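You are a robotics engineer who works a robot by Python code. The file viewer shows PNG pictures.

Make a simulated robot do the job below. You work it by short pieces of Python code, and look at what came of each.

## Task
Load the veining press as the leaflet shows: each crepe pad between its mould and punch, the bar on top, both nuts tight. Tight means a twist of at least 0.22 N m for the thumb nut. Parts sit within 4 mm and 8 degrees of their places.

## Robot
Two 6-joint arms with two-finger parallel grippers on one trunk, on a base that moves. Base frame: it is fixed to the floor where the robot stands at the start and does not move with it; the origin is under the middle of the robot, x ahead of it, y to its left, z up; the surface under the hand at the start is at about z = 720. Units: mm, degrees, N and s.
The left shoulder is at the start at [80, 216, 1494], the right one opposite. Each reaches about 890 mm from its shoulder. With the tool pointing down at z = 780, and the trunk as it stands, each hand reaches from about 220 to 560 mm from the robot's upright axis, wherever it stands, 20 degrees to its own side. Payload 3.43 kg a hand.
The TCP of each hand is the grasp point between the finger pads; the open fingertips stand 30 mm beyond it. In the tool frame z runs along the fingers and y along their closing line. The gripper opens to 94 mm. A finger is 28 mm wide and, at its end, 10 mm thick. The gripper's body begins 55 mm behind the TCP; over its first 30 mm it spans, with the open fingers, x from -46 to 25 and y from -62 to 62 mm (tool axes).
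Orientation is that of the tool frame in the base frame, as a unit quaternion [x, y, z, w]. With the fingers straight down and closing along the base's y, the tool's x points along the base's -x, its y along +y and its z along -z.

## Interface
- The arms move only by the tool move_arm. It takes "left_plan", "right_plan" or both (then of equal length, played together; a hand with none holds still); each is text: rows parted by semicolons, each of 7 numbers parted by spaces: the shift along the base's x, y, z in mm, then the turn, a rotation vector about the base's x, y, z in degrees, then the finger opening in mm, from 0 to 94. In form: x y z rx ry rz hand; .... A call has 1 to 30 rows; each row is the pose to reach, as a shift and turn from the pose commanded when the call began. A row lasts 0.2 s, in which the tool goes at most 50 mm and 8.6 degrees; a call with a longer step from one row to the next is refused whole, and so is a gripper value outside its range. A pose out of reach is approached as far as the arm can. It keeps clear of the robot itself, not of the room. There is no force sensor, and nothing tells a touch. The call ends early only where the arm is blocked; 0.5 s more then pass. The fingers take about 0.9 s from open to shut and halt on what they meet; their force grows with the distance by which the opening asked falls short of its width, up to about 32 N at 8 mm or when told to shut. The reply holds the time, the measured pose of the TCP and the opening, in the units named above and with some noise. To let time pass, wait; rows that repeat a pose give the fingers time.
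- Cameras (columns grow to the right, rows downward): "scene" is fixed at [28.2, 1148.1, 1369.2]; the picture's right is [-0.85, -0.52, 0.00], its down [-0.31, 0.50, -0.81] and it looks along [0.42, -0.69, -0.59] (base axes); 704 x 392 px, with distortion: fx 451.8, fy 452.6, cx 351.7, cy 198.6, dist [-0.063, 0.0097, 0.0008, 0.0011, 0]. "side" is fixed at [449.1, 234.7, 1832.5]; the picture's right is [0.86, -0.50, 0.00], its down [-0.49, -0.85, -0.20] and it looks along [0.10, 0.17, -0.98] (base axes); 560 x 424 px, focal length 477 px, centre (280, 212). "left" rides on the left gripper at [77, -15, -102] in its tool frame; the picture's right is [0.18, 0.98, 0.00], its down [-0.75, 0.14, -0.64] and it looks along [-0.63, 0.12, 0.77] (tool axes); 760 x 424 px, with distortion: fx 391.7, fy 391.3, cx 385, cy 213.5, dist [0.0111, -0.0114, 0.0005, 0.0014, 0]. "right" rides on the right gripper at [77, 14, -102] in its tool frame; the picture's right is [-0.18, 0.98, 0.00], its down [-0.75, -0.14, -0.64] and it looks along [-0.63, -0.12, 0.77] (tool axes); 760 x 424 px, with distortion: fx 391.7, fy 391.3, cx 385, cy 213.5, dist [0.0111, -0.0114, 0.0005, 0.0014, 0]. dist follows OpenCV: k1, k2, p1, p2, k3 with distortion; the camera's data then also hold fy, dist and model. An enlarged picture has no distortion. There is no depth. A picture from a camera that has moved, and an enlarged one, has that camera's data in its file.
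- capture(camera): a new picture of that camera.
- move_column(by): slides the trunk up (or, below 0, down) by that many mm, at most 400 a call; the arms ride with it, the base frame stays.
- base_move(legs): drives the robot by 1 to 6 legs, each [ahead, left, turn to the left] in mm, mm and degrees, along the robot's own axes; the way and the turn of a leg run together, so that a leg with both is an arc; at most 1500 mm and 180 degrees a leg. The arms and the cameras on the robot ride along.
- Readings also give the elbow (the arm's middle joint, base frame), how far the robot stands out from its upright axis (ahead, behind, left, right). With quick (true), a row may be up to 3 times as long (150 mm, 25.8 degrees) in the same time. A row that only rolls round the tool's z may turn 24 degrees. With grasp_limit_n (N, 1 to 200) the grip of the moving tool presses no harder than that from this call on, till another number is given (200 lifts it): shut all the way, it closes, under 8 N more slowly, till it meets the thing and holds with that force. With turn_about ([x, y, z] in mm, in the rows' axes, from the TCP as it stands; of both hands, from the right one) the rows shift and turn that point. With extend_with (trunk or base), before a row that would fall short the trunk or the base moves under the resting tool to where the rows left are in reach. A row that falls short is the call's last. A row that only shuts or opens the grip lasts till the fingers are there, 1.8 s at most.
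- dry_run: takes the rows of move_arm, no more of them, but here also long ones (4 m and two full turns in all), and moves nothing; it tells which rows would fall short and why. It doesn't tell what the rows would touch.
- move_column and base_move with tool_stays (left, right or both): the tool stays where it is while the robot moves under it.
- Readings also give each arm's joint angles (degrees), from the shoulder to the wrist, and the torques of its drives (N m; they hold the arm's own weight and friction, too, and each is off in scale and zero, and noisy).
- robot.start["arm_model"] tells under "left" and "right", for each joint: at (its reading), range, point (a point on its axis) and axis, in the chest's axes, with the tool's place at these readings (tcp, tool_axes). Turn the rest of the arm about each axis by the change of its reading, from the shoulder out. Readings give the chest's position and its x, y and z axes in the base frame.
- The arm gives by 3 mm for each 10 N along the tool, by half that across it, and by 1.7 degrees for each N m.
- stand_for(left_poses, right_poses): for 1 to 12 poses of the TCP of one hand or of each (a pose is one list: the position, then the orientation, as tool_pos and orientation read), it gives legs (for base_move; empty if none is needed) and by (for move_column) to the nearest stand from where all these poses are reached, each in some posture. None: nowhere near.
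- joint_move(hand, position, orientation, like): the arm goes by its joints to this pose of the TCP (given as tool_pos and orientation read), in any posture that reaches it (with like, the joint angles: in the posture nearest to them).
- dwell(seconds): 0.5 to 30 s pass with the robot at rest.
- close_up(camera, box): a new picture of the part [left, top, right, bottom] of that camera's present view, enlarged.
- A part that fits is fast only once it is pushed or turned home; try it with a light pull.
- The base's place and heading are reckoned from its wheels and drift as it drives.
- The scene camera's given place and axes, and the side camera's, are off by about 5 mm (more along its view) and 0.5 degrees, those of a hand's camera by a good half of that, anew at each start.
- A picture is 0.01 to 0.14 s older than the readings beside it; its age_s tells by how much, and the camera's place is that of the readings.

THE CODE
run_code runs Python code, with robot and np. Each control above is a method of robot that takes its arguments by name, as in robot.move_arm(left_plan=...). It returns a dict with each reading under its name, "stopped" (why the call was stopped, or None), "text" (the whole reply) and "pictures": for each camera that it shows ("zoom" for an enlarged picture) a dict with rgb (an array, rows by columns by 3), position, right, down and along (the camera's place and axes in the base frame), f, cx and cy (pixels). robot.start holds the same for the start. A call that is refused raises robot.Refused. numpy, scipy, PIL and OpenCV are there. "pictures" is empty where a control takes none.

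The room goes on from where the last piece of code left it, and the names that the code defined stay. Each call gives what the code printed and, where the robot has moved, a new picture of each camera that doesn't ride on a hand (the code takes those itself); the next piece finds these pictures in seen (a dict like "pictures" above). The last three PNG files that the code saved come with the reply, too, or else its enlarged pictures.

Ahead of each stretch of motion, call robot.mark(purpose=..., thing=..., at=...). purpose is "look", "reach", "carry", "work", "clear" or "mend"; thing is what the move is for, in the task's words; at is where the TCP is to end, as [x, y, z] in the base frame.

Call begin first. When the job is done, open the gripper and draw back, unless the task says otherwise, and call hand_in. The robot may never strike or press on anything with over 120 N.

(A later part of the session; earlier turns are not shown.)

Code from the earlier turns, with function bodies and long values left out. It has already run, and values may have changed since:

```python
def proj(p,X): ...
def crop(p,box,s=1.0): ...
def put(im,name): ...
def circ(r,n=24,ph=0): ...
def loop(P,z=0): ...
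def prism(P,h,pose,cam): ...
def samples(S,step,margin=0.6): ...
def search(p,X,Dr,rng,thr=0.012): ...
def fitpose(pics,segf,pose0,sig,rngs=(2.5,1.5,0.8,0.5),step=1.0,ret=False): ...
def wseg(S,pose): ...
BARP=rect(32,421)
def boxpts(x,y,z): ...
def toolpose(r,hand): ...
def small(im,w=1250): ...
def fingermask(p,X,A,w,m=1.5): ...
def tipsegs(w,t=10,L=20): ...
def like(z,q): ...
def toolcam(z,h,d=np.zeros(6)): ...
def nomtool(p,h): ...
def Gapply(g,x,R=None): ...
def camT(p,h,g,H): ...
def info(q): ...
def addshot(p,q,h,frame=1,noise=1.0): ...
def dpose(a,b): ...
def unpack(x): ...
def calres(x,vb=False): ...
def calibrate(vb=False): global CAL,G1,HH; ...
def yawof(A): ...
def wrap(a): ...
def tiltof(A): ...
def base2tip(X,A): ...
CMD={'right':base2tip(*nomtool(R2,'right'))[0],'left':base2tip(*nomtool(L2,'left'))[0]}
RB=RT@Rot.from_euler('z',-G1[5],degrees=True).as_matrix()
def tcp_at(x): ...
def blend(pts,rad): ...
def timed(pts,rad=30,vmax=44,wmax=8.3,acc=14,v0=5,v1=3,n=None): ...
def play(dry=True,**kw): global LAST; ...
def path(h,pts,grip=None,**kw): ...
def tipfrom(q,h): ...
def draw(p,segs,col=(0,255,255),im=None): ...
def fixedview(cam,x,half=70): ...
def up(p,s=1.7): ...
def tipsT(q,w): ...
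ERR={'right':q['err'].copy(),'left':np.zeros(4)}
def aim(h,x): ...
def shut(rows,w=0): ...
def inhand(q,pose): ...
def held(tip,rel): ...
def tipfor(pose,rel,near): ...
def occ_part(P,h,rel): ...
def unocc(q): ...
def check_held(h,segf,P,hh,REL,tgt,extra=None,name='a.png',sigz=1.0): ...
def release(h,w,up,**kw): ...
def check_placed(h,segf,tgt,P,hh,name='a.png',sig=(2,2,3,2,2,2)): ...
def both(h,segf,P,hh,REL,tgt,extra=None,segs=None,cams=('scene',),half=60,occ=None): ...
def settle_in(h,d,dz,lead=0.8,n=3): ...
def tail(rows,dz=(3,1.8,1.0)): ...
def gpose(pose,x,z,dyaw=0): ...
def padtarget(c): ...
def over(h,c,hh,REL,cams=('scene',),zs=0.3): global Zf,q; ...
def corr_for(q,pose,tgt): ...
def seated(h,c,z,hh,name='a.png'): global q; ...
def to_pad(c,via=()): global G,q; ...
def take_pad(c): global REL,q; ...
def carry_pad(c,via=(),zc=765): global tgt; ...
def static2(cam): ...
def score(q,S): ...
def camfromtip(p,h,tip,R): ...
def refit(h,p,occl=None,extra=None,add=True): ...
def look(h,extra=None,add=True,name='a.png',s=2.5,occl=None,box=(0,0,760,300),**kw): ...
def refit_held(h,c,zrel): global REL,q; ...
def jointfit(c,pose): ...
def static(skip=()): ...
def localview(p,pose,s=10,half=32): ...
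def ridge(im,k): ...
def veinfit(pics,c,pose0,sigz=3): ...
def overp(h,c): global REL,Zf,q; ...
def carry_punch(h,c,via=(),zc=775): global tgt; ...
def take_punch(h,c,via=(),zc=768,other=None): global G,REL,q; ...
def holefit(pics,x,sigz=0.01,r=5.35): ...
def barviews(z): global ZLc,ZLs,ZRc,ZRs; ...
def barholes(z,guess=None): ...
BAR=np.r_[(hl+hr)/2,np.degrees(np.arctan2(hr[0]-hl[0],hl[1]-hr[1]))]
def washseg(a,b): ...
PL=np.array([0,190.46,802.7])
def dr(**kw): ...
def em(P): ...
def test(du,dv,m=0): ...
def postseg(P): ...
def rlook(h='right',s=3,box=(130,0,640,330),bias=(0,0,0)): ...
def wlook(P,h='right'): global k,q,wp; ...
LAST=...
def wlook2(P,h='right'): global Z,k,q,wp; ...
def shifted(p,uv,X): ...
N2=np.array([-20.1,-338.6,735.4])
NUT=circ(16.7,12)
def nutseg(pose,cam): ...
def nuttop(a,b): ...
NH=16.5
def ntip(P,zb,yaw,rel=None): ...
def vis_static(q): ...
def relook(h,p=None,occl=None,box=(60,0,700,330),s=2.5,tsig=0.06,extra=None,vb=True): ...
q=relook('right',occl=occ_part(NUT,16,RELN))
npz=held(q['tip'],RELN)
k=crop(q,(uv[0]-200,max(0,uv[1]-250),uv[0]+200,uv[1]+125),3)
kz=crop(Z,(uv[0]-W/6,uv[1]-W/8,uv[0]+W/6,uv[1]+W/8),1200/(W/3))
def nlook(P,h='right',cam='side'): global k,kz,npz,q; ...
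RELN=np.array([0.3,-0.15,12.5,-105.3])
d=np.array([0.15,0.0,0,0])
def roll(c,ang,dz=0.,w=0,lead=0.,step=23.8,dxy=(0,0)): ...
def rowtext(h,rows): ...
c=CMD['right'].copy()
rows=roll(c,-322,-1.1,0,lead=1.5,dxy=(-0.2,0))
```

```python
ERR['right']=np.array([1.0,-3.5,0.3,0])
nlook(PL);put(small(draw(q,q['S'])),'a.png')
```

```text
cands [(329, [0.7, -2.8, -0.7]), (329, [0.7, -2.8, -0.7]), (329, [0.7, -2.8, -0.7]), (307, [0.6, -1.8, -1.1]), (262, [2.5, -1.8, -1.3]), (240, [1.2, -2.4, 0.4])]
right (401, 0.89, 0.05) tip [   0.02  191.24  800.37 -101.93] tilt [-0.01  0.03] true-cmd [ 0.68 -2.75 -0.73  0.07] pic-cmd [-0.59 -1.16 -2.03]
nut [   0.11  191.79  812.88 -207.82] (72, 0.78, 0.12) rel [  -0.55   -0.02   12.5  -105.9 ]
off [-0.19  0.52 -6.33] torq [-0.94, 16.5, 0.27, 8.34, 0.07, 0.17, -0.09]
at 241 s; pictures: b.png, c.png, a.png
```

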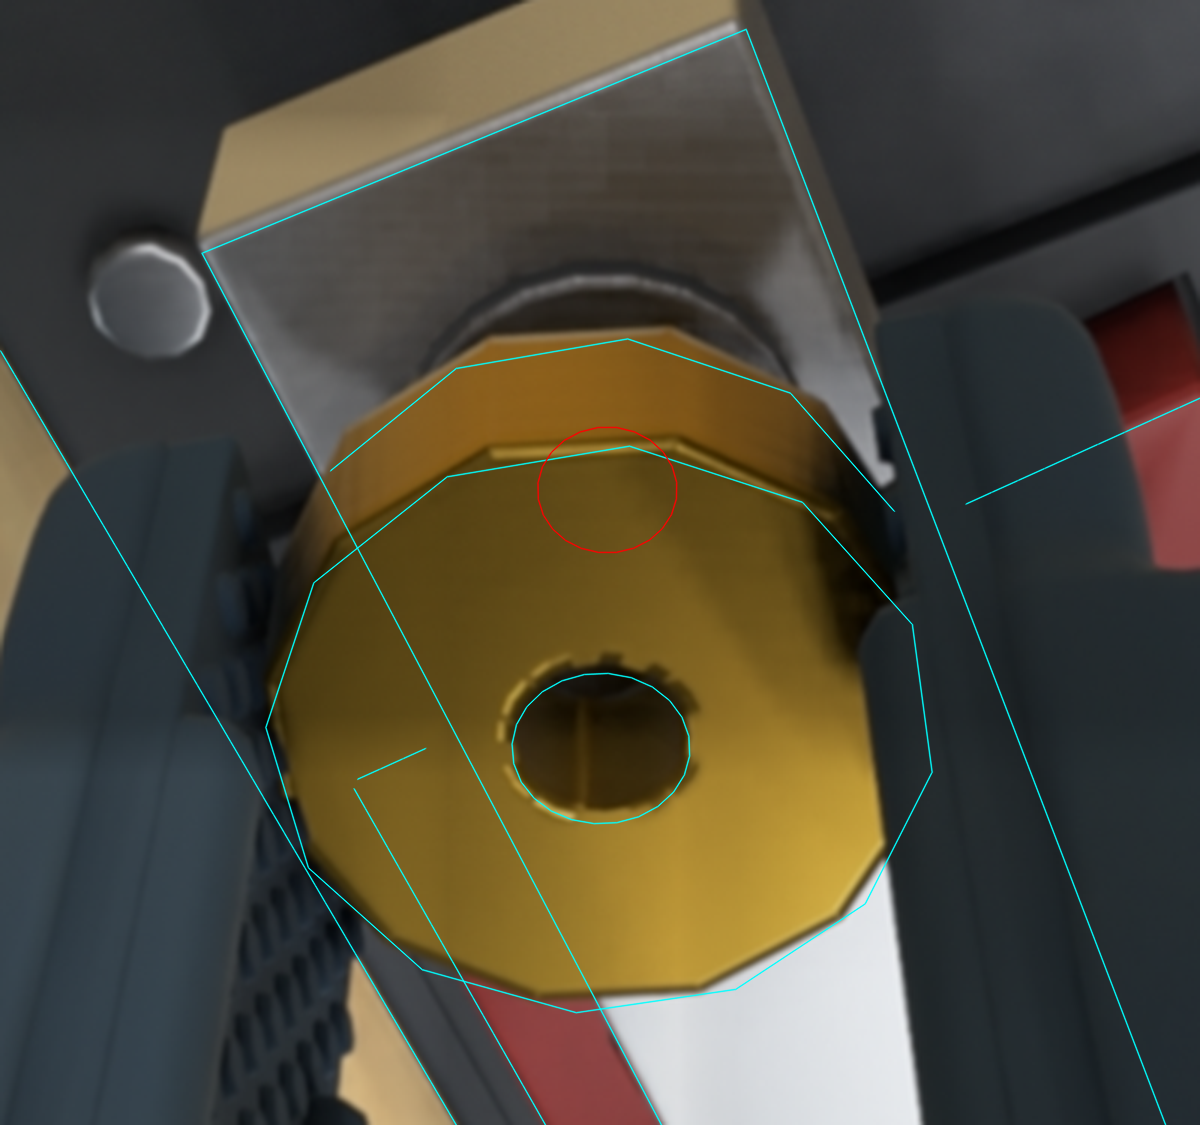

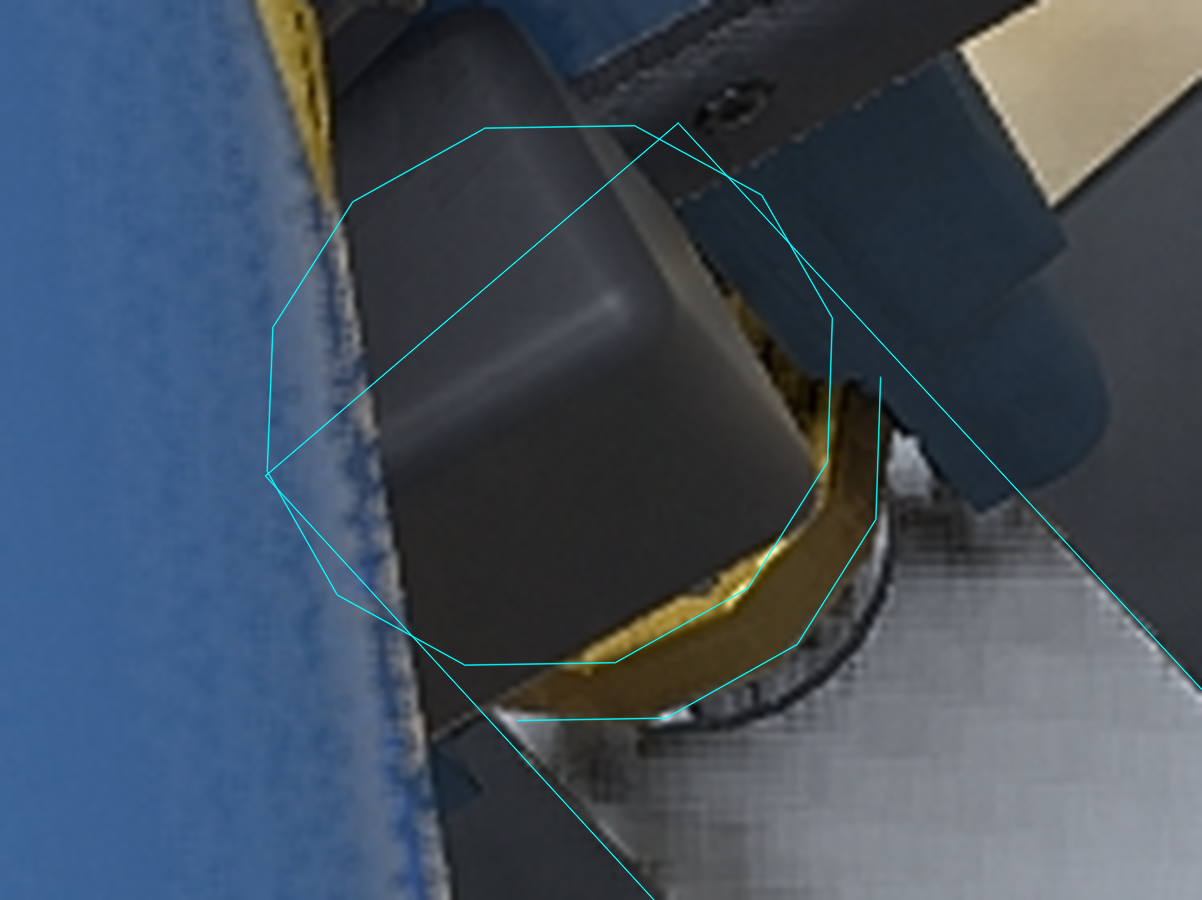

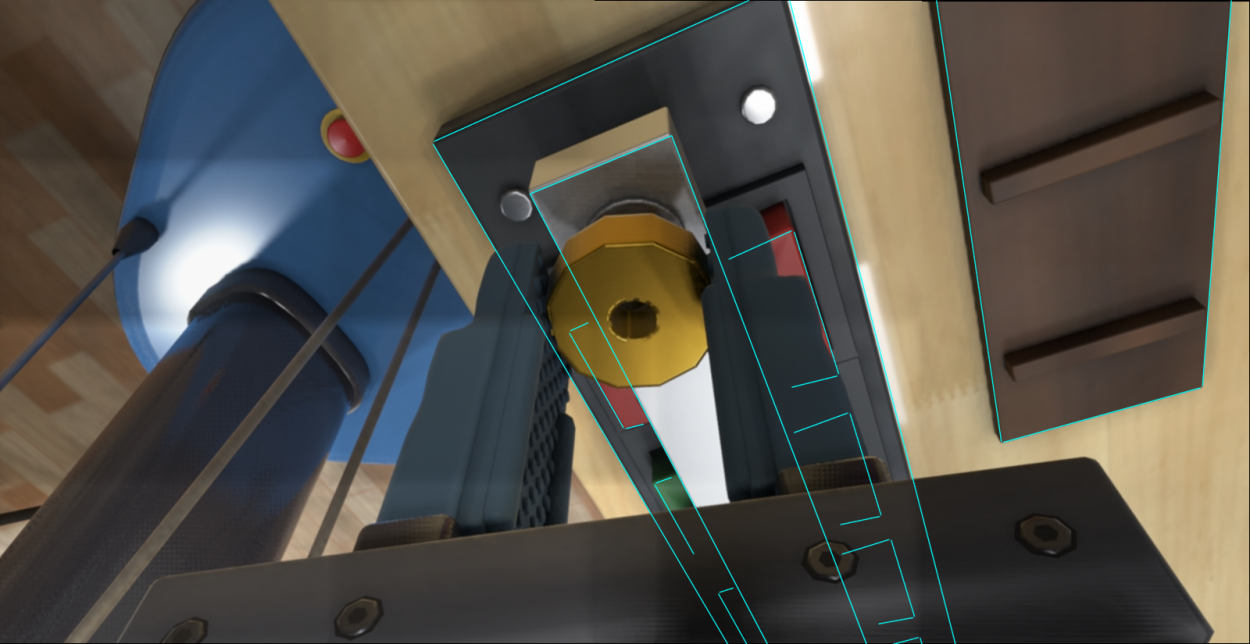

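```python
def nutmodel(a,b):return np.r_[loop(circ(16.75,12),-0.3),prism(circ(16.85,12),11.6,a,b)[12:],loop(circ(4.6,24))]
def nutfit(q,P,z0,sxy=0.02,zs=(-3,-1.5,0,1.5,3),vb=True):
    best=[];qq=unocc(q)
    for dz in zs:
        for ph in range(0,30,5):
            x=np.r_[P[0],P[1],z0+dz,ph];S=wseg(nutmodel(x,qq),x);Pp,D=samples(S,1.0)
            ok,uv,n,kk=search(qq,Pp,D,1.0);e=((proj(qq,Pp)-uv)*n).sum(1)/kk
            best.append((np.exp(-0.5*(e[ok]/0.4)**2).sum(),x))
    best.sort(key=lambda a:-a[0]);out=[]
    for s,x in best[:4]:
        f,st=fitpose([qq],nutmodel,x,[sxy,sxy,3,5],rngs=(1.2,.8,.5),step=0.5);out.append((st[0]*st[1],f,st))
    out.sort(key=lambda a:-a[0]);f,st=out[0][1:]
    if vb:print('nut',f,st,'bottom',round(f[2]-NH,2),'rel',inhand(q,f),'phase in hand',round((f[3]-q['tip'][3])%30,1))
    return f
f=nutfit(q,PL,812.5);f2=nutfit(q,PL,812.5,sxy=3)
uv=proj(q,f[:3])[0];k=crop(q,(uv[0]-200,max(0,uv[1]-250),uv[0]+200,uv[1]+125),3)
put(draw(k,wseg(nutmodel(f2,q),f2)),'a.png')
put(draw(kz,wseg(nutmodel(f2,kz),f2)),'b.png')
```

```text
nut [  0.   190.46 811.42  23.21] (170, 0.82, 0.14) bottom 794.92 rel [  0.77   0.15  11.05 125.14] phase in hand 5.1
nut [  0.12 192.11 813.97  25.58] (167, 0.92, 0.07) bottom 797.47 rel [ -0.86  -0.08  13.59 127.51] phase in hand 7.5
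at 241 s; pictures: a.png, b.png
```

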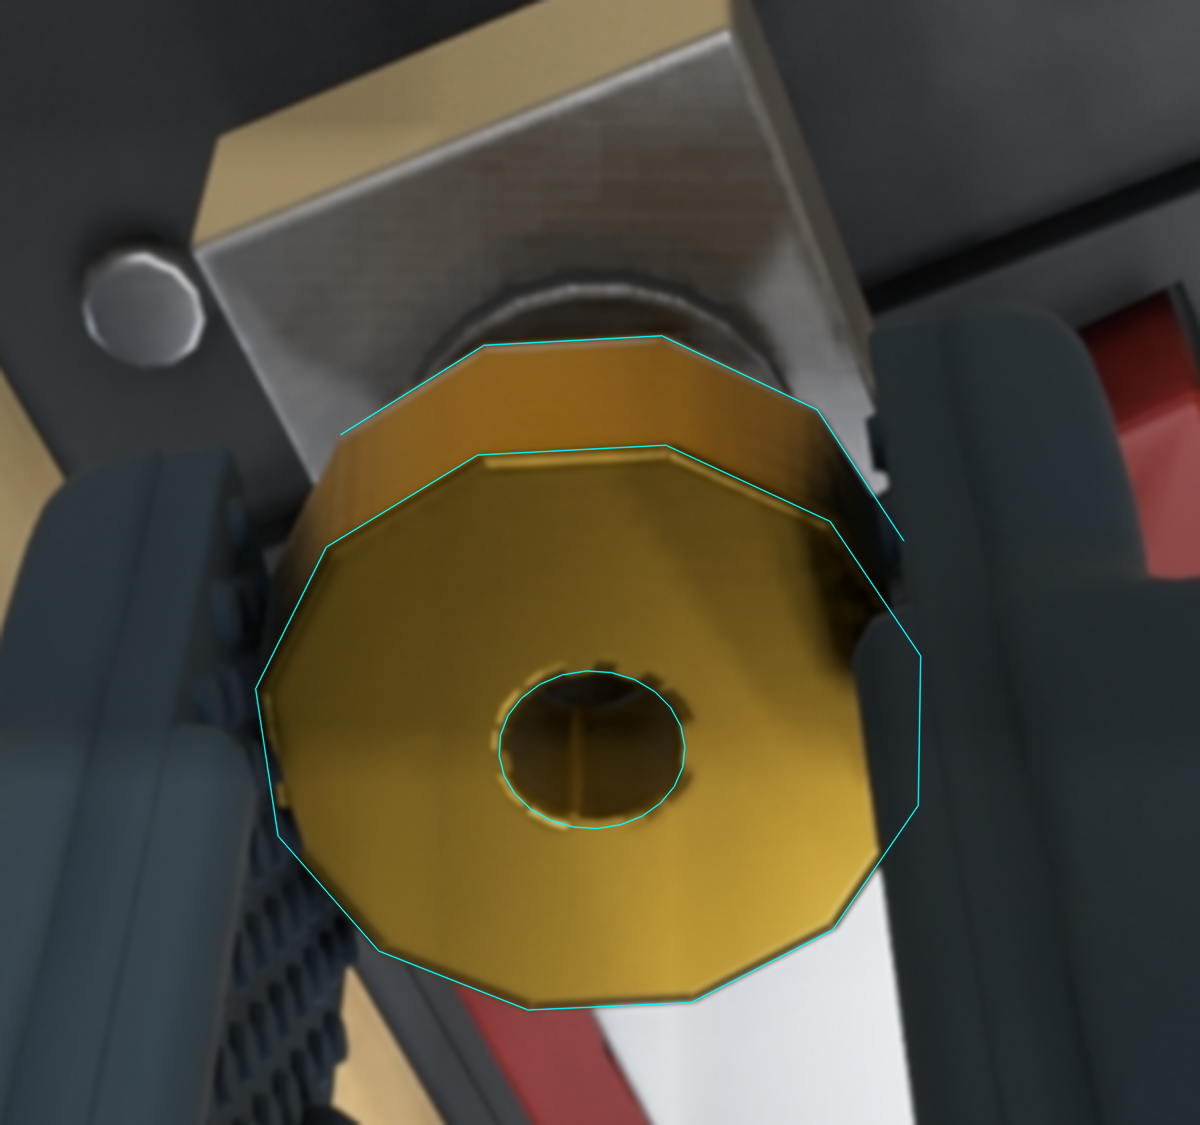

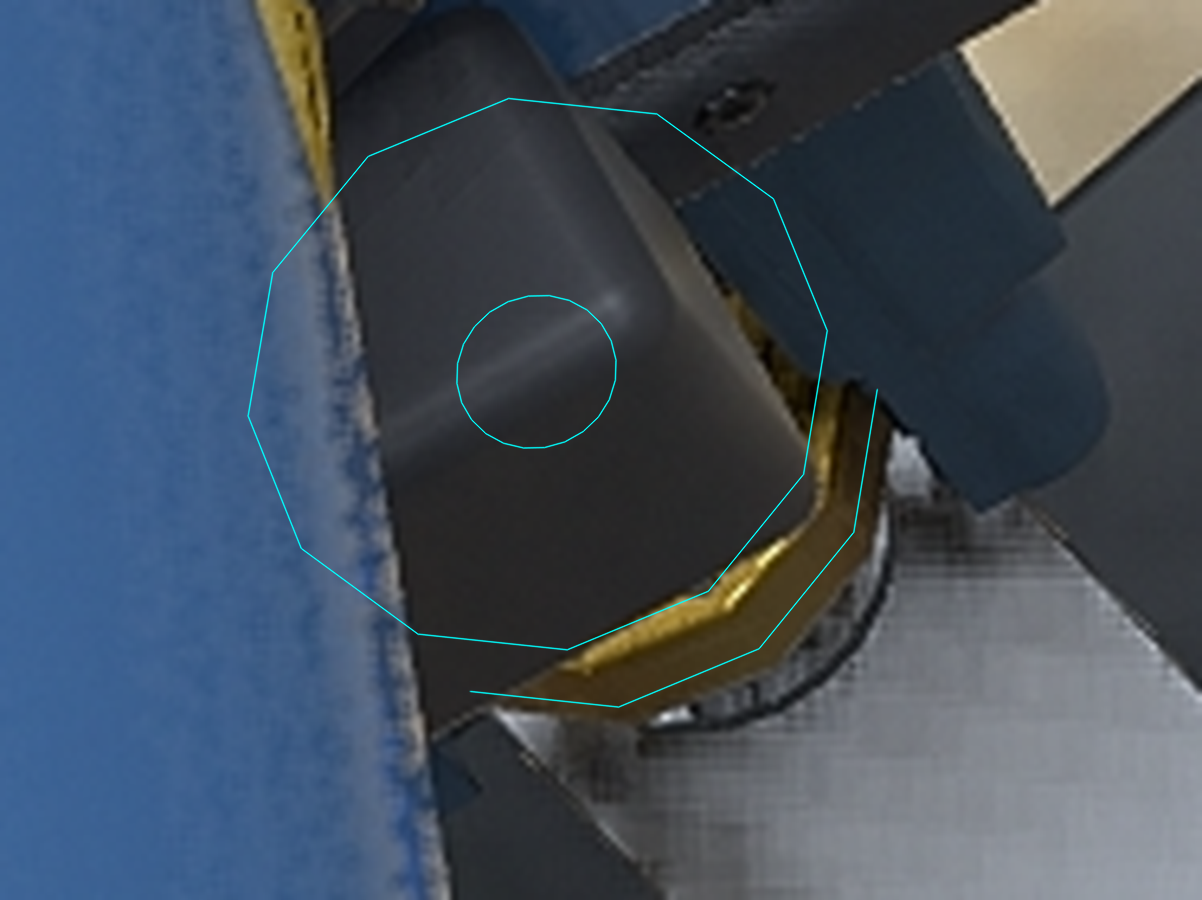

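```python
print(robot.dry_run(left_plan='0 0 0 0 0 0 66')['text'])
for dz in (1,2,4,6,8):print(dz,robot.dry_run(left_plan='0 0 %f 0 0 0 66'%dz)['text'][:140])
ql=relook('left',box=(0,0,760,330),s=2);put(small(draw(ql,ql['S'])),'a.png');print(CMD['left'],base2tip(*toolpose(LAST,'left'))[0])
```

```text
every row is in reach
1 every row is in reach
2 every row is in reach
4 every row is in reach
6 left hand would fall short: row 1 (row 1: joint 5 at its end (1 is at the shoulder); short by 4.0 mm and 0.0 degrees; the last pose is in re
8 left hand would fall short: row 1 (row 1: joint 5 at its end (1 is at the shoulder); short by 6.0 mm and 0.0 degrees; the last pose is in re
  cands [(114, [-0.6, -10.1, -3.4]), (74, [-0.5, -1.4, -3.6]), (41, [0.5, 2.7, -0.7]), (41, [0.3, 0.2, -0.3]), (40, [0.3, 0.2, -0.4]), (40, [0.3, 1.4, -0.4])]
left (116, 0.99, 0.01) tip [-54.95 397.52 846.56 -90.21] tilt [ 0.39 -0.6 ] true-cmd [ -0.57 -10.07  -3.44  -0.21] pic-cmd [-0.94 -9.03 -2.96]
[-54.38 407.6  850.   -90.  ] [-56.08 400.16 846.85 -90.2 ]
at 241 s; pictures: scene, side, a.png
```

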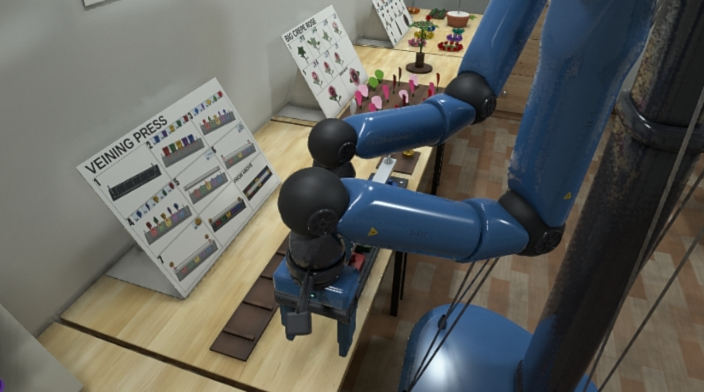

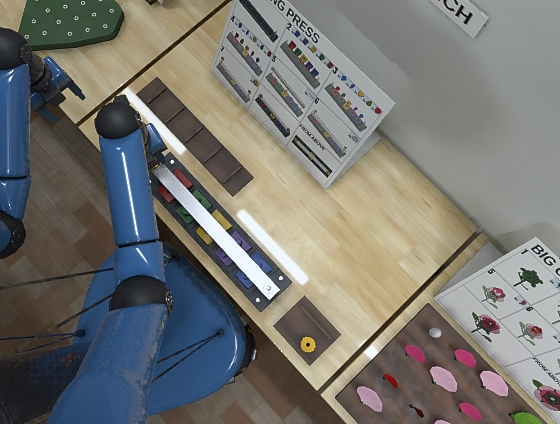

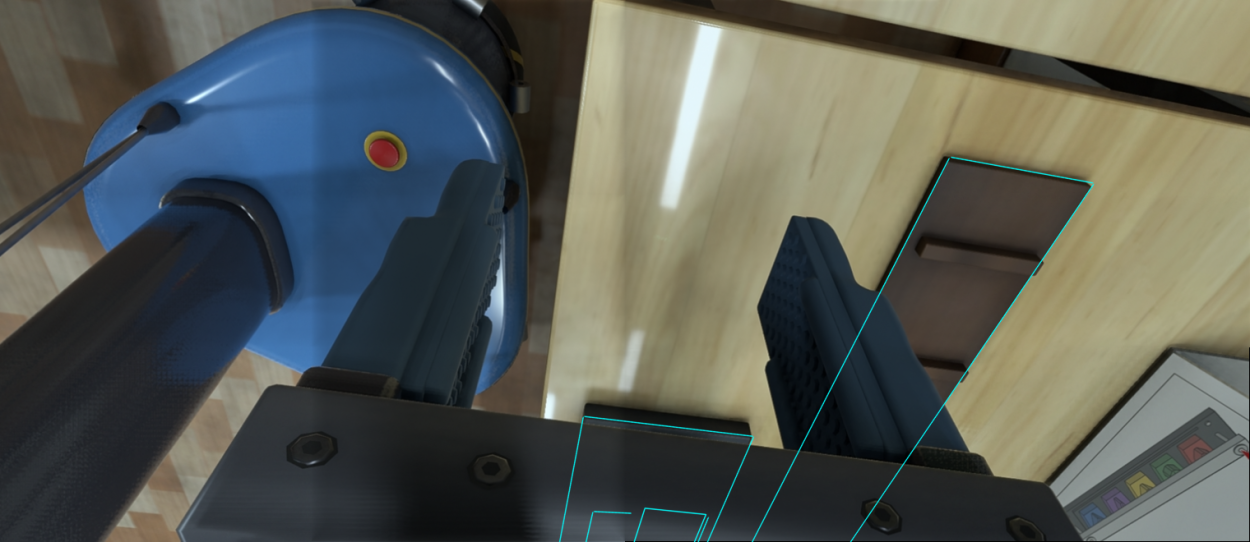

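```python
CMD['left']=np.array([-55.,399.,847.7,-90.]);ERR['left']=np.array([-0.3,-0.8,-0.9,0])
c=CMD['right'].copy()
robot.mark(purpose='clear',thing='first thumb nut',at=tcp_at(c+[0,0,30,0]))
play(right=[np.r_[c,44]])
q=relook('right',occl=occ_part(NUT,16,RELN));f=nutfit(q,PL,812.5);f2=nutfit(q,PL,812.5,sxy=3)
uv=proj(q,f[:3])[0];k=crop(q,(uv[0]-200,max(0,uv[1]-250),uv[0]+200,uv[1]+125),3)
put(draw(k,np.r_[wseg(nutmodel(f2,q),f2),q['S']]),'a.png')
ERR['right']=np.array([0.2,-4.4,-1.2,0])
gR=aim('right',[N2[0],N2[1],723.0,135]);gL=aim('left',[0,190.46,799.0,160.6])
rR=tail(path('right',[c+[0,0,32,12],[-6,100,833,-50],[-17,-270,828,110],np.r_[gR[:2],790,135],gR+[0,0,5.8,0]],rad=30,wmax=20))
rL=path('left',[[-30,330,842,-20,60],np.r_[gL[0]-1,gL[1]+14,832,135,52],np.r_[gL[:2],822,155,50],np.r_[gL,50]],rad=20,wmax=20,n=len(rR)-3)
rL=np.r_[np.repeat([np.r_[CMD['left'],66]],3,0),rL]
print(len(rR),len(rL));print(np.round(np.c_[rR[:,:4],rL[:len(rR)]],0));print(dr(right=rR,left=rL))
```

```text
t 241.8 1 rows right cmd [  -0.66  194.    801.1  -102.  ] read-cmd [ 0.1  -3.33 -0.12  0.19] w 44.4 chest 1348.2
  cands [(334, [0.9, -2.5, 0.2]), (334, [0.9, -2.5, 0.2]), (334, [0.9, -2.5, 0.2]), (334, [0.9, -2.5, 0.2]), (333, [0.9, -2.5, 0.2]), (307, [0.8, -1.5, -0.2])]
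right (388, 0.92, 0.06) tip [   0.21  191.53  801.33 -101.84] tilt [0.01 0.01] true-cmd [ 0.88 -2.46  0.23  0.16] pic-cmd [-0.28 -0.51 -0.82]
nut [ -0.   190.46 816.04  13.  ] (107, 0.68, 0.17) bottom 799.54 rel [  1.1    0.01  14.71 114.84] phase in hand 24.8
nut [ -1.4  189.87 813.96  25.13] (124, 0.81, 0.14) bottom 797.46 rel [  1.96  -1.23  12.64 126.97] phase in hand 7.0
22 22
[[  -1.  194.  812.  -98.  -55.  399.  848.  -90.   66.]
 [  -1.  185.  828.  -88.  -55.  399.  848.  -90.   66.]
 [  -2.  163.  833.  -77.  -55.  399.  848.  -90.   66.]
 [  -4.  127.  833.  -62.  -53.  395.  847.  -86.   66.]
 [  -6.   85.  833.  -44.  -50.  386.  847.  -77.   65.]
 [  -8.   43.  832.  -25.  -46.  373.  846.  -64.   64.]
 [  -9.    1.  832.   -7.  -40.  356.  844.  -47.   62.]
 [ -10.  -41.  831.   11.  -34.  340.  843.  -30.   61.]
 [ -11.  -83.  831.   29.  -29.  325.  842.  -13.   60.]
 [ -13. -125.  830.   47.  -25.  310.  840.    4.   59.]
 [ -14. -167.  829.   65.  -22.  297.  839.   21.   58.]
 [ -15. -209.  829.   84.  -19.  283.  838.   38.   57.]
 [ -16. -251.  828.  102.  -16.  269.  837.   55.   56.]
 [ -18. -290.  816.  118.  -13.  256.  836.   72.   55.]
 [ -20. -319.  797.  129.   -9.  242.  835.   89.   54.]
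 [ -20. -333.  773.  134.   -6.  228.  834.  106.   53.]
 [ -20. -334.  751.  135.   -3.  215.  833.  122.   53.]
 [ -20. -334.  737.  135.   -1.  205.  830.  136.   52.]
 [ -20. -334.  730.  135.   -0.  197.  826.  147.   51.]
 [ -20. -334.  727.  135.    0.  192.  817.  155.   50.]
 [ -20. -334.  725.  135.    0.  191.  806.  159.   50.]
 [ -20. -334.  724.  135.    0.  191.  800.  161.   50.]]
every row is in reach
at 242 s; pictures: scene, side, a.png
```

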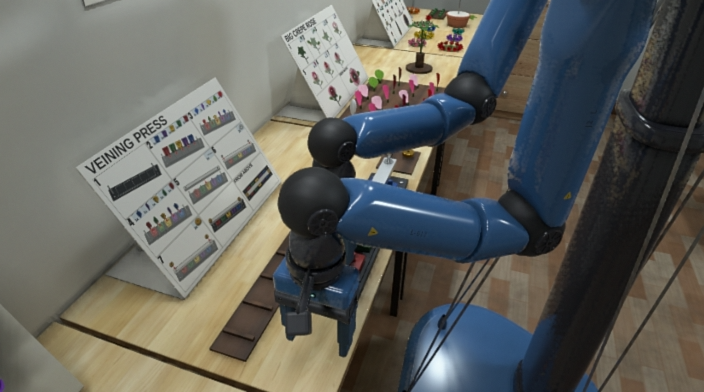

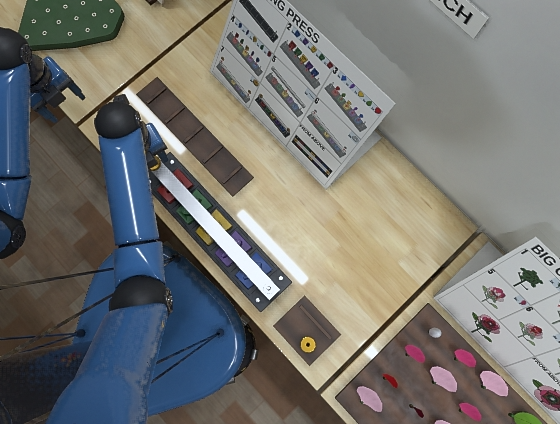

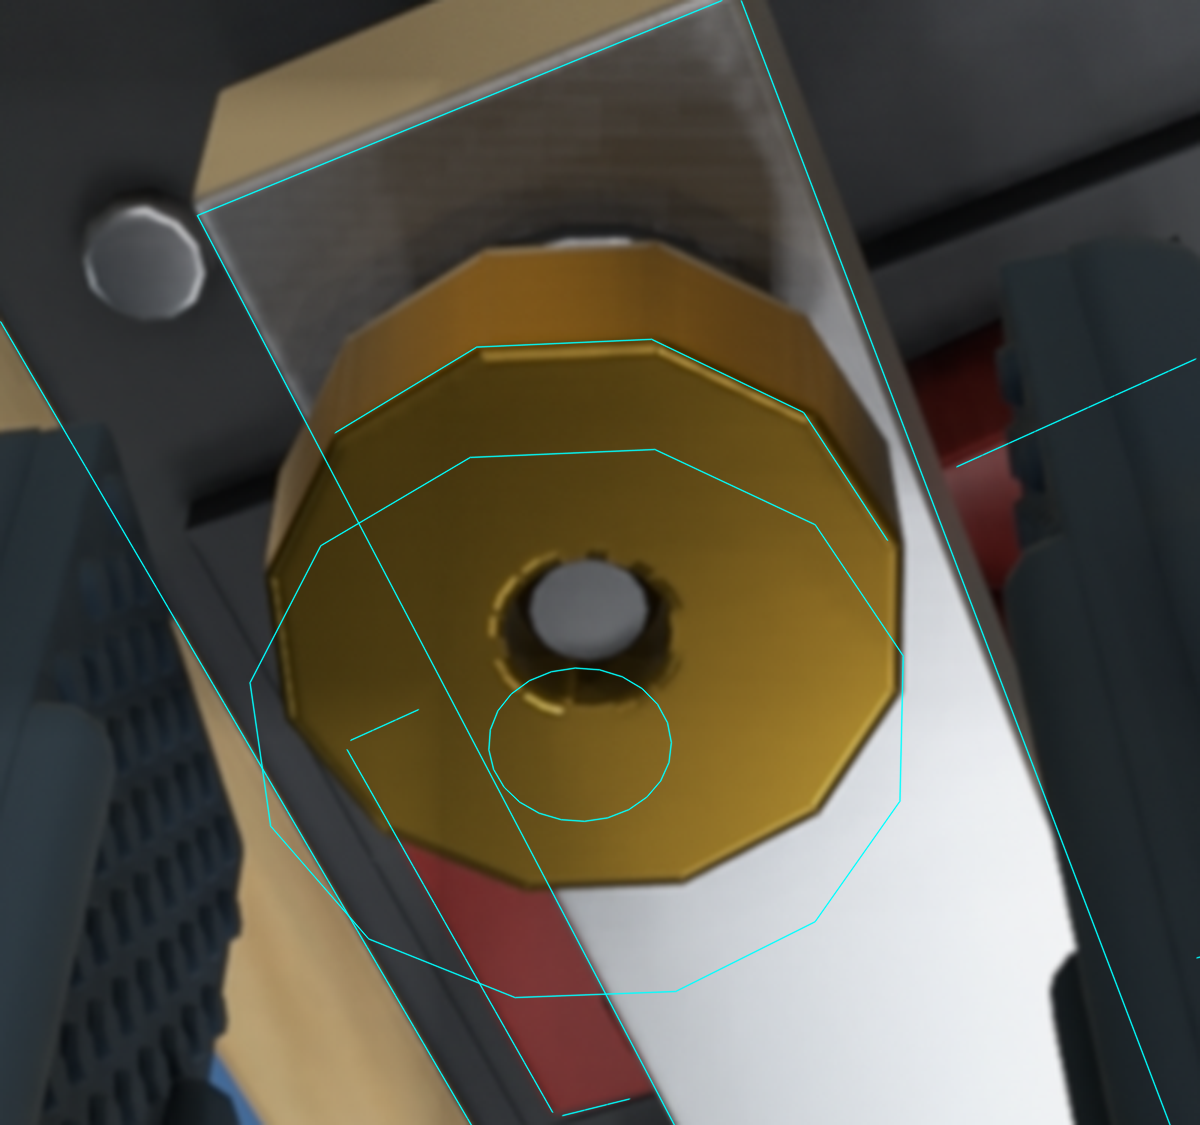

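```python
ERR['right']=np.array([0.9,-2.5,0.2,0])
q=relook('right',occl=occ_part(NUT,16,np.array([0,0,4,0])));f=nutfit(q,PL,805);f2=nutfit(q,PL,805,sxy=3)
uv=proj(q,f[:3])[0];k=crop(q,(uv[0]-200,max(0,uv[1]-200),uv[0]+200,uv[1]+175),3)
pt,st=fitpose([unocc(q)],lambda a,b:loop(circ(3.1,24)),np.r_[PL,0],[2,2,0.01,.01],rngs=(1.2,.8,.5),step=0.4);print('post top',pt,st)
f3=nutfit(q,pt,805)
put(draw(k,np.r_[wseg(nutmodel(f3,q),f3),wseg(loop(circ(3.1,24)),pt)]),'a.png')
Z=fixedview('side',PL,30);uv=proj(Z,PL)[0];H,W=Z['rgb'].shape[:2];kz=crop(Z,(uv[0]-W/6,uv[1]-W/8,uv[0]+W/6,uv[1]+W/8),1200/(W/3))
f4=np.r_[PL[:2],f3[2:]];put(draw(kz,wseg(nutmodel(f4,kz),f4)),'b.png')
```

```text
cands [(352, [0.8, -2.5, 0.2]), (352, [0.8, -2.5, 0.2]), (351, [0.8, -2.5, 0.2]), (351, [0.8, -2.5, 0.2]), (351, [0.8, -2.5, 0.2]), (326, [0.8, -1.5, -0.1])]
right (397, 0.96, 0.05) tip [   0.18  191.53  801.32 -101.84] tilt [ 0.01 -0.  ] true-cmd [ 0.84 -2.47  0.22  0.16] pic-cmd [-0.28 -0.51 -0.82]
nut [ -0.02 190.47 805.32  22.68] (235, 0.71, 0.15) bottom 788.82 rel [  1.08   0.03   4.   124.52] phase in hand 4.5
nut [ -0.25 191.87 807.42  25.76] (252, 0.93, 0.09) bottom 790.92 rel [ -0.24  -0.49   6.1  127.59] phase in hand 7.6
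post top [ -0.62 190.74 802.7   -0.  ] (24, 1.0, 0.02)
nut [ -0.61 190.75 805.79  -3.  ] (250, 0.8, 0.12) bottom 789.29 rel [ 0.92 -0.61  4.48 98.84] phase in hand 8.8
at 242 s; pictures: a.png, b.png
```

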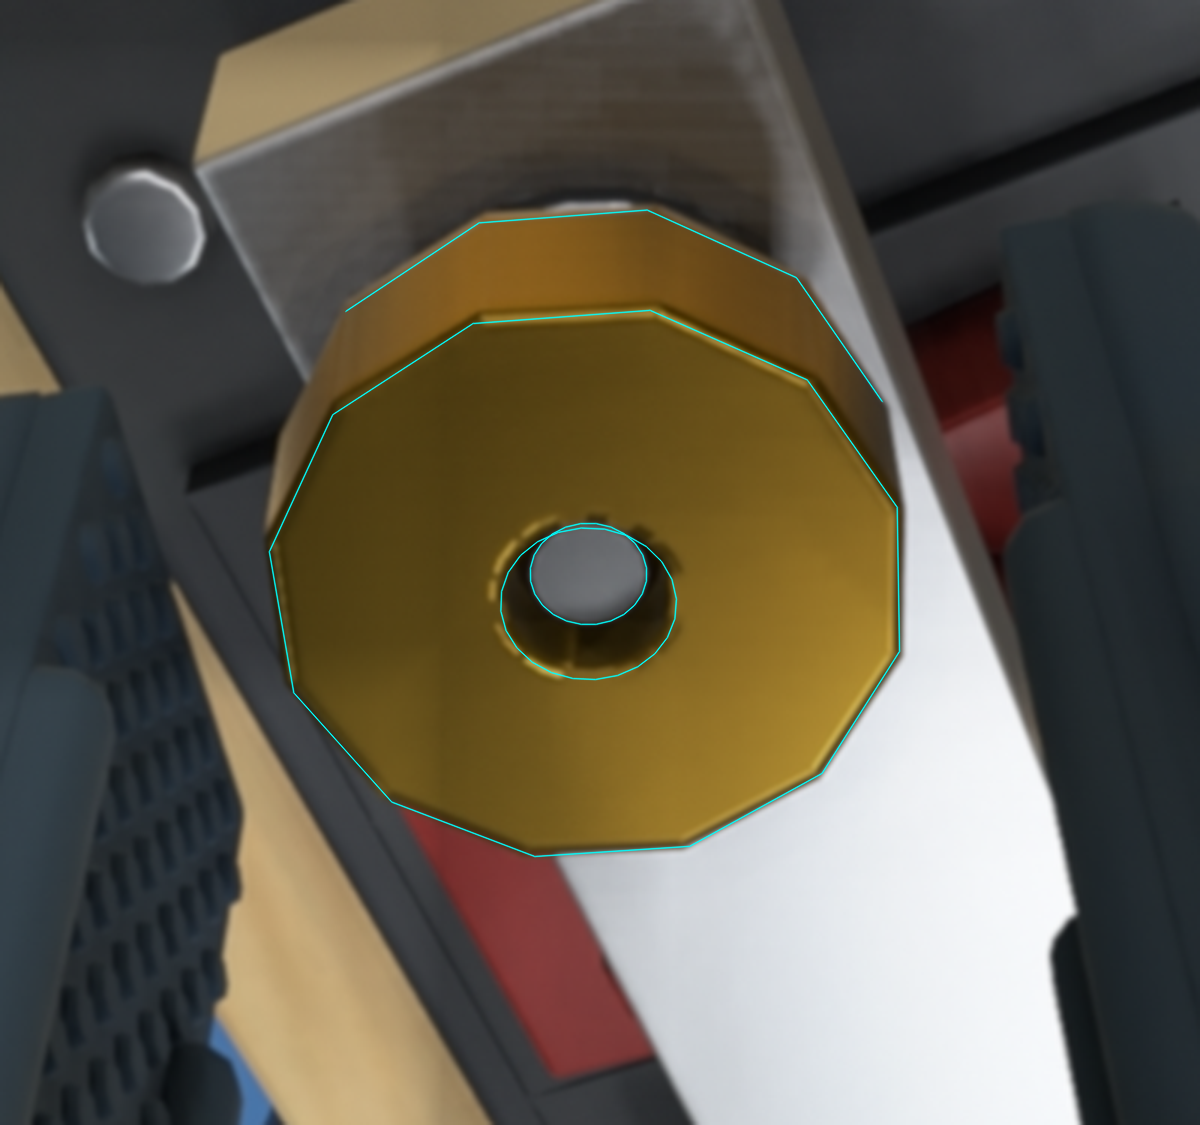

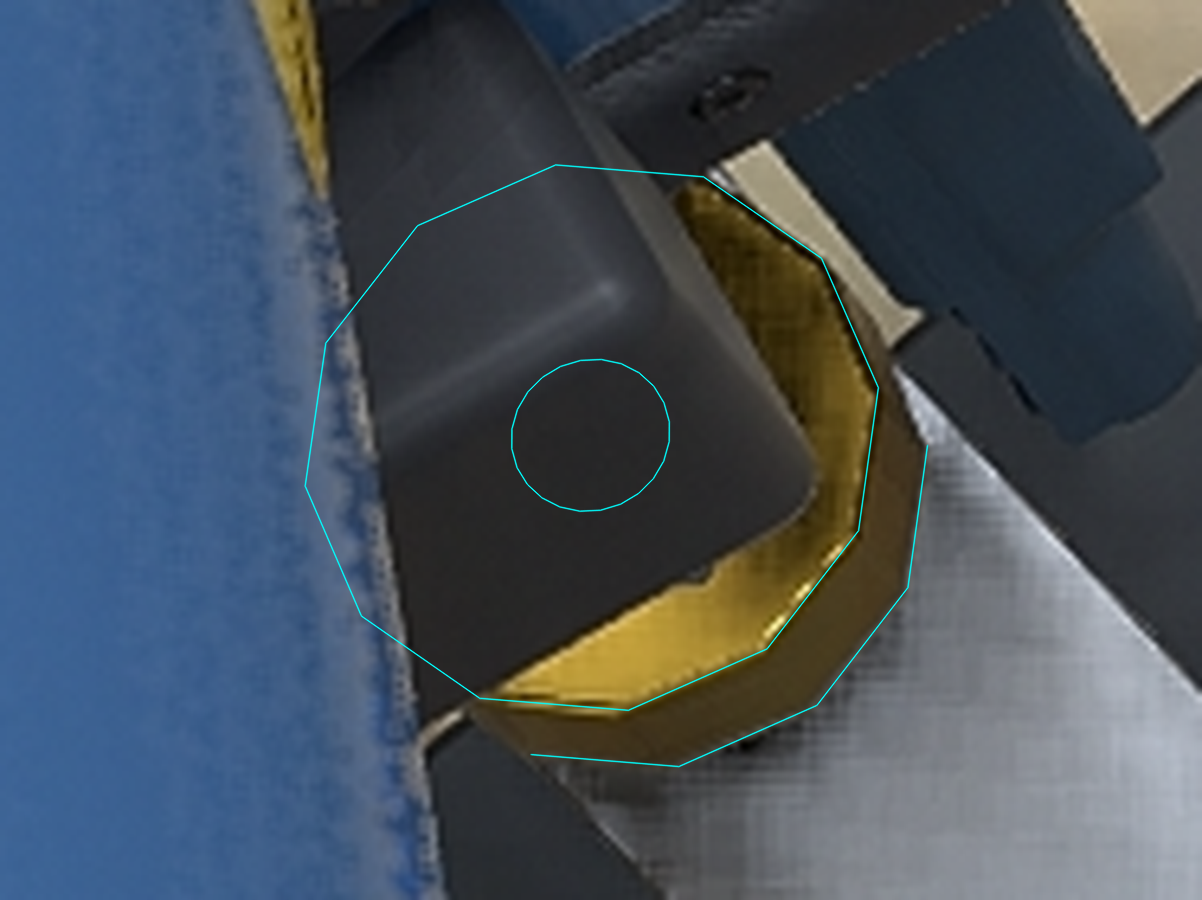

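```python
c=CMD['right'].copy();ERR['right']=np.array([0.2,-4.4,-1.2,0])
gR=aim('right',[N2[0],N2[1],723.0,135]);gL=aim('left',[0,190.46,792.0,160.8])
rR=tail(path('right',[c+[0,0,24,10],[-6,100,826,-50],[-17,-270,824,110],np.r_[gR[:2],790,135],gR+[0,0,5.8,0]],rad=30,wmax=20))
rL=path('left',[[-30,330,840,-20,60],np.r_[gL[0]-1,gL[1]+14,826,135,52],np.r_[gL[:2],816,155,50],np.r_[gL+[0,0,2.5,0],50]],rad=20,wmax=20,n=len(rR)-4)
rL=tail(np.r_[np.repeat([np.r_[CMD['left'],66]],2,0),rL],(1.7,0.8))
print(len(rR),len(rL));print(np.round(np.c_[rR[:,:4],rL[:len(rR)]],0)[[0,1,2,3,4,-6,-5,-4,-3,-2,-1]])
robot.mark(purpose='reach',thing='second thumb nut (right hand); first thumb nut (left hand)',at=tcp_at(gR))
try:play(right=rR,left=rL)
except robot.Refused as e:print('refused',e)
print(LAST['left_joint angles'],LAST['right_joint angles'])
```

```text
21 21
[[  -1.  193.  812.  -97.  -55.  399.  848.  -90.   66.]
 [  -1.  180.  823.  -86.  -55.  399.  848.  -90.   66.]
 [  -3.  148.  826.  -72.  -53.  394.  847.  -85.   66.]
 [  -6.  105.  826.  -52.  -49.  383.  846.  -74.   65.]
 [  -7.   62.  826.  -34.  -43.  367.  844.  -58.   63.]
 [ -20. -334.  752.  135.   -0.  200.  822.  143.   51.]
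 [ -20. -334.  737.  135.    0.  193.  814.  153.   50.]
 [ -20. -334.  730.  135.    0.  191.  802.  159.   50.]
 [ -20. -334.  727.  135.    0.  191.  795.  161.   50.]
 [ -20. -334.  725.  135.    0.  191.  794.  161.   50.]
 [ -20. -334.  724.  135.    0.  191.  793.  161.   50.]]
refused row 2 steps farther than a row can; nothing moved
[34.0, -4.9, 0.0, 120.5, 0.0, -114.9, -128.2] [-52.7, 22.7, 0.0, 76.3, 0.1, -99.0, 158.6]
at 242 s; pictures: scene, side
```

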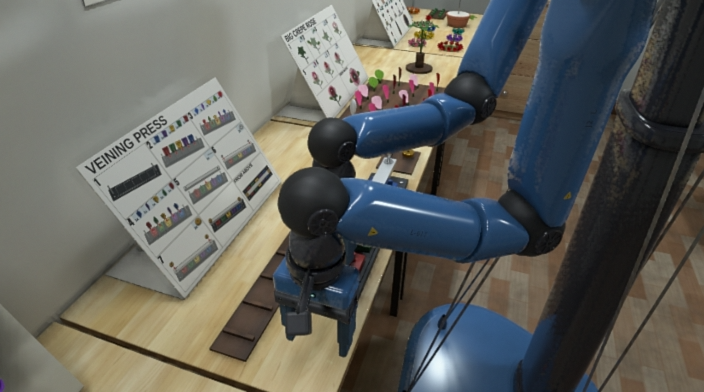

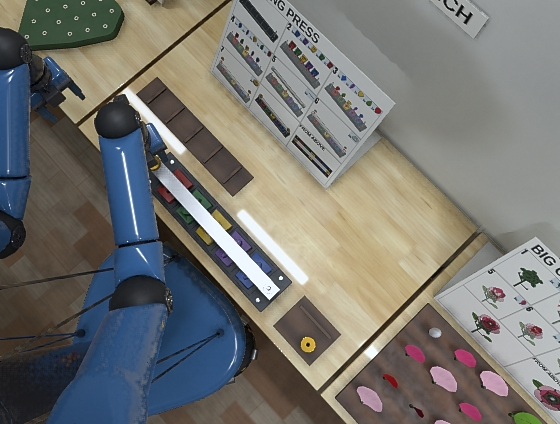

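```python
def withyaw(rows,y0,y1,n=None,e=(0.6,0.6)):
    rows=np.array(rows);n=n or len(rows);s=np.r_[e[0],np.ones(n-2),e[1]];f=np.r_[np.cumsum(s)/s.sum(),np.ones(len(rows)-n)]
    rows[:,3]=y0+(y1-y0)*f;return rows
c=CMD['right'].copy();cl=CMD['left'].copy()
gR=aim('right',[N2[0],N2[1],723.0,105]);y=c[3];yl=cl[3]
rR=tail(path('right',[c+[0,0,24,0],[-6,100,826,y],[-17,-280,824,y],np.r_[gR[:2],790,y],np.r_[gR[:2],gR[2]+5.8,y]],rad=30,n=26))
rR=withyaw(rR,y,105,26);rR=np.r_[rR]
rL=tail(path('left',[[-25,310,838,yl,58],np.r_[gL[0]-1,gL[1]+12,826,yl,52],np.r_[gL[:2],816,yl,50],np.r_[gL[:2],gL[2]+2.5,yl,50]],rad=20,n=28),(1.7,0.8))
rL=withyaw(rL,yl,160.8,e=(0.7,0.7))
print(len(rR),len(rL),np.abs(np.diff(rR[:,3])).max(),np.abs(np.diff(rL[:,3])).max());print(np.round(np.c_[rR[:,:4],rL[:len(rR)]],0)[::3])
robot.mark(purpose='reach',thing='second thumb nut (right hand); first thumb nut (left hand)',at=tcp_at(gR))
try:play(right=rR,left=rL)
except robot.Refused as e:print('refused',e)
print(LAST['left_joint angles'],LAST['right_joint angles'])
```

```text
29 30 8.21428571428575 8.53061224489798
[[  -1.  194.  808.  -97.  -54.  397.  847.  -84.   66.]
 [  -3.  156.  825.  -72.  -49.  382.  846.  -58.   64.]
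 [  -7.   69.  826.  -48.  -40.  354.  843.  -33.   62.]
 [ -10.  -21.  825.  -23.  -27.  315.  839.   -7.   59.]
 [ -12. -111.  825.    1.  -17.  273.  834.   18.   56.]
 [ -15. -201.  824.   26.   -8.  237.  830.   44.   54.]
 [ -18. -290.  816.   51.   -2.  209.  826.   70.   52.]
 [ -20. -333.  770.   75.    0.  194.  817.   95.   50.]
 [ -20. -334.  734.  100.    0.  191.  802.  121.   50.]
 [ -20. -334.  725.  105.    0.  191.  795.  146.   50.]]
t 248.2 30 rows left cmd [  0.3  191.26 792.9  160.8 ] read-cmd [-1.71  0.84 -1.42 -0.45] w 49.8 chest 1348.2
t 248.2 30 rows right cmd [ -20.3 -334.2  724.2  105. ] read-cmd [ 0.43 -3.01 -0.73 -0.37] w 44.4 chest 1348.2
[-6.7, -8.4, 0.0, 113.8, 0.7, -105.3, 163.4] [28.8, -12.4, 0.0, 104.9, 0.1, -92.7, -129.4]
at 248 s; pictures: scene, side
```

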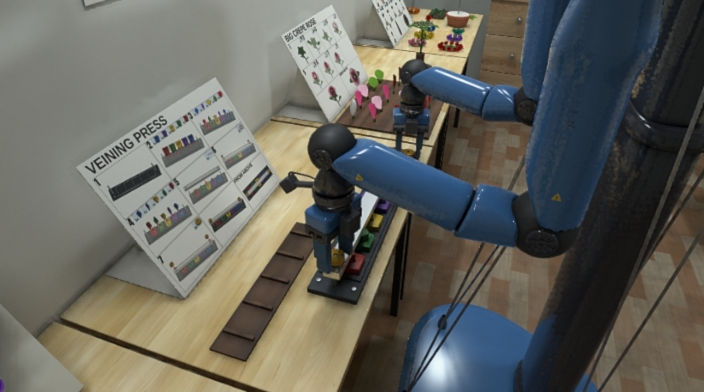

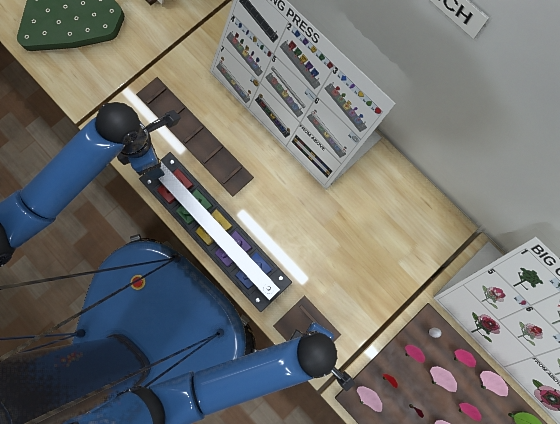

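```python
ERR['right']=np.array([0.2,-4.8,-1.5,0])
q=relook('right',extra=wseg(nutmodel(np.r_[N2,0],{'position':[N2[0]+20,N2[1]-75,860]}),np.r_[N2,0]))
f=nutfit(q,N2,735.4,sxy=3,zs=(0,));f,st=fitpose([q],nutmodel,np.r_[N2,0],[3,3,0.02,5],step=0.5);print(f,st,inhand(q,f))
put(small(draw(q,np.r_[wseg(nutmodel(f,q),f),q['S']])),'a.png');qR=q
ERR['left']=np.array([-0.8,-0.8,-1.2,0])
q=relook('left',occl=occ_part(NUT,16,np.array([0,0,13,0])));fl=nutfit(q,PL,805.3);fl2=nutfit(q,PL,805.3,sxy=3,zs=(0,))
uv=proj(q,fl[:3])[0];k=crop(q,(uv[0]-200,max(0,uv[1]-200),uv[0]+200,uv[1]+175),3)
put(draw(k,np.r_[wseg(nutmodel(fl,q),fl),q['S'],wseg(loop(circ(3.1)),np.r_[PL,0])]),'b.png');qL=q
Z=fixedview('scene',PL,45);put(small(draw(Z,np.r_[wseg(nutmodel(fl,Z),fl),tipsT(q,50)])),'c.png')
```

```text
cands [(190, [0.7, -4.4, -1.7]), (189, [0.7, -4.4, -1.7]), (189, [0.7, -4.4, -1.7]), (189, [0.7, -4.4, -1.7]), (157, [0.5, -2.8, -1.6]), (156, [0.5, -2.8, -1.7])]
right (240, 0.87, 0.09) tip [ -19.58 -338.57  722.46  104.47] tilt [0.04 0.15] true-cmd [ 0.72 -4.37 -1.74 -0.53] pic-cmd [ 0.24 -2.95 -1.12]
nut [ -20.23 -338.27  734.72   27.58] (250, 0.98, 0.06) bottom 718.22 rel [  0.46   0.56  12.26 -76.89] phase in hand 13.1
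[ -20.22 -338.64  735.39   -2.11] (250, 0.94, 0.09) [   0.09    0.64   12.93 -106.58]
  cands [(261, [0.4, -1.5, 2.4]), (258, [0.3, 0.7, 2.3]), (258, [0.3, 0.7, 2.2]), (258, [0.3, 0.7, 2.2]), (258, [0.3, 0.8, 2.2]), (257, [0.3, 0.8, 2.2])]
left (287, 0.92, 0.02) tip [  0.68 189.77 795.32 160.53] tilt [-0.77 -0.28] true-cmd [ 0.38 -1.49  2.42 -0.27] pic-cmd [ 1.54 -1.93  0.31]
nut [  0.   190.46 807.81  11.64] (150, 0.64, 0.19) bottom 791.31 rel [   0.87   -0.42   12.49 -148.88] phase in hand 1.1
nut [  0.04 188.98 807.01  -2.32] (238, 0.84, 0.11) bottom 790.51 rel [   0.34    0.96   11.69 -162.85] phase in hand 17.2
at 248 s; pictures: a.png, b.png, c.png
```

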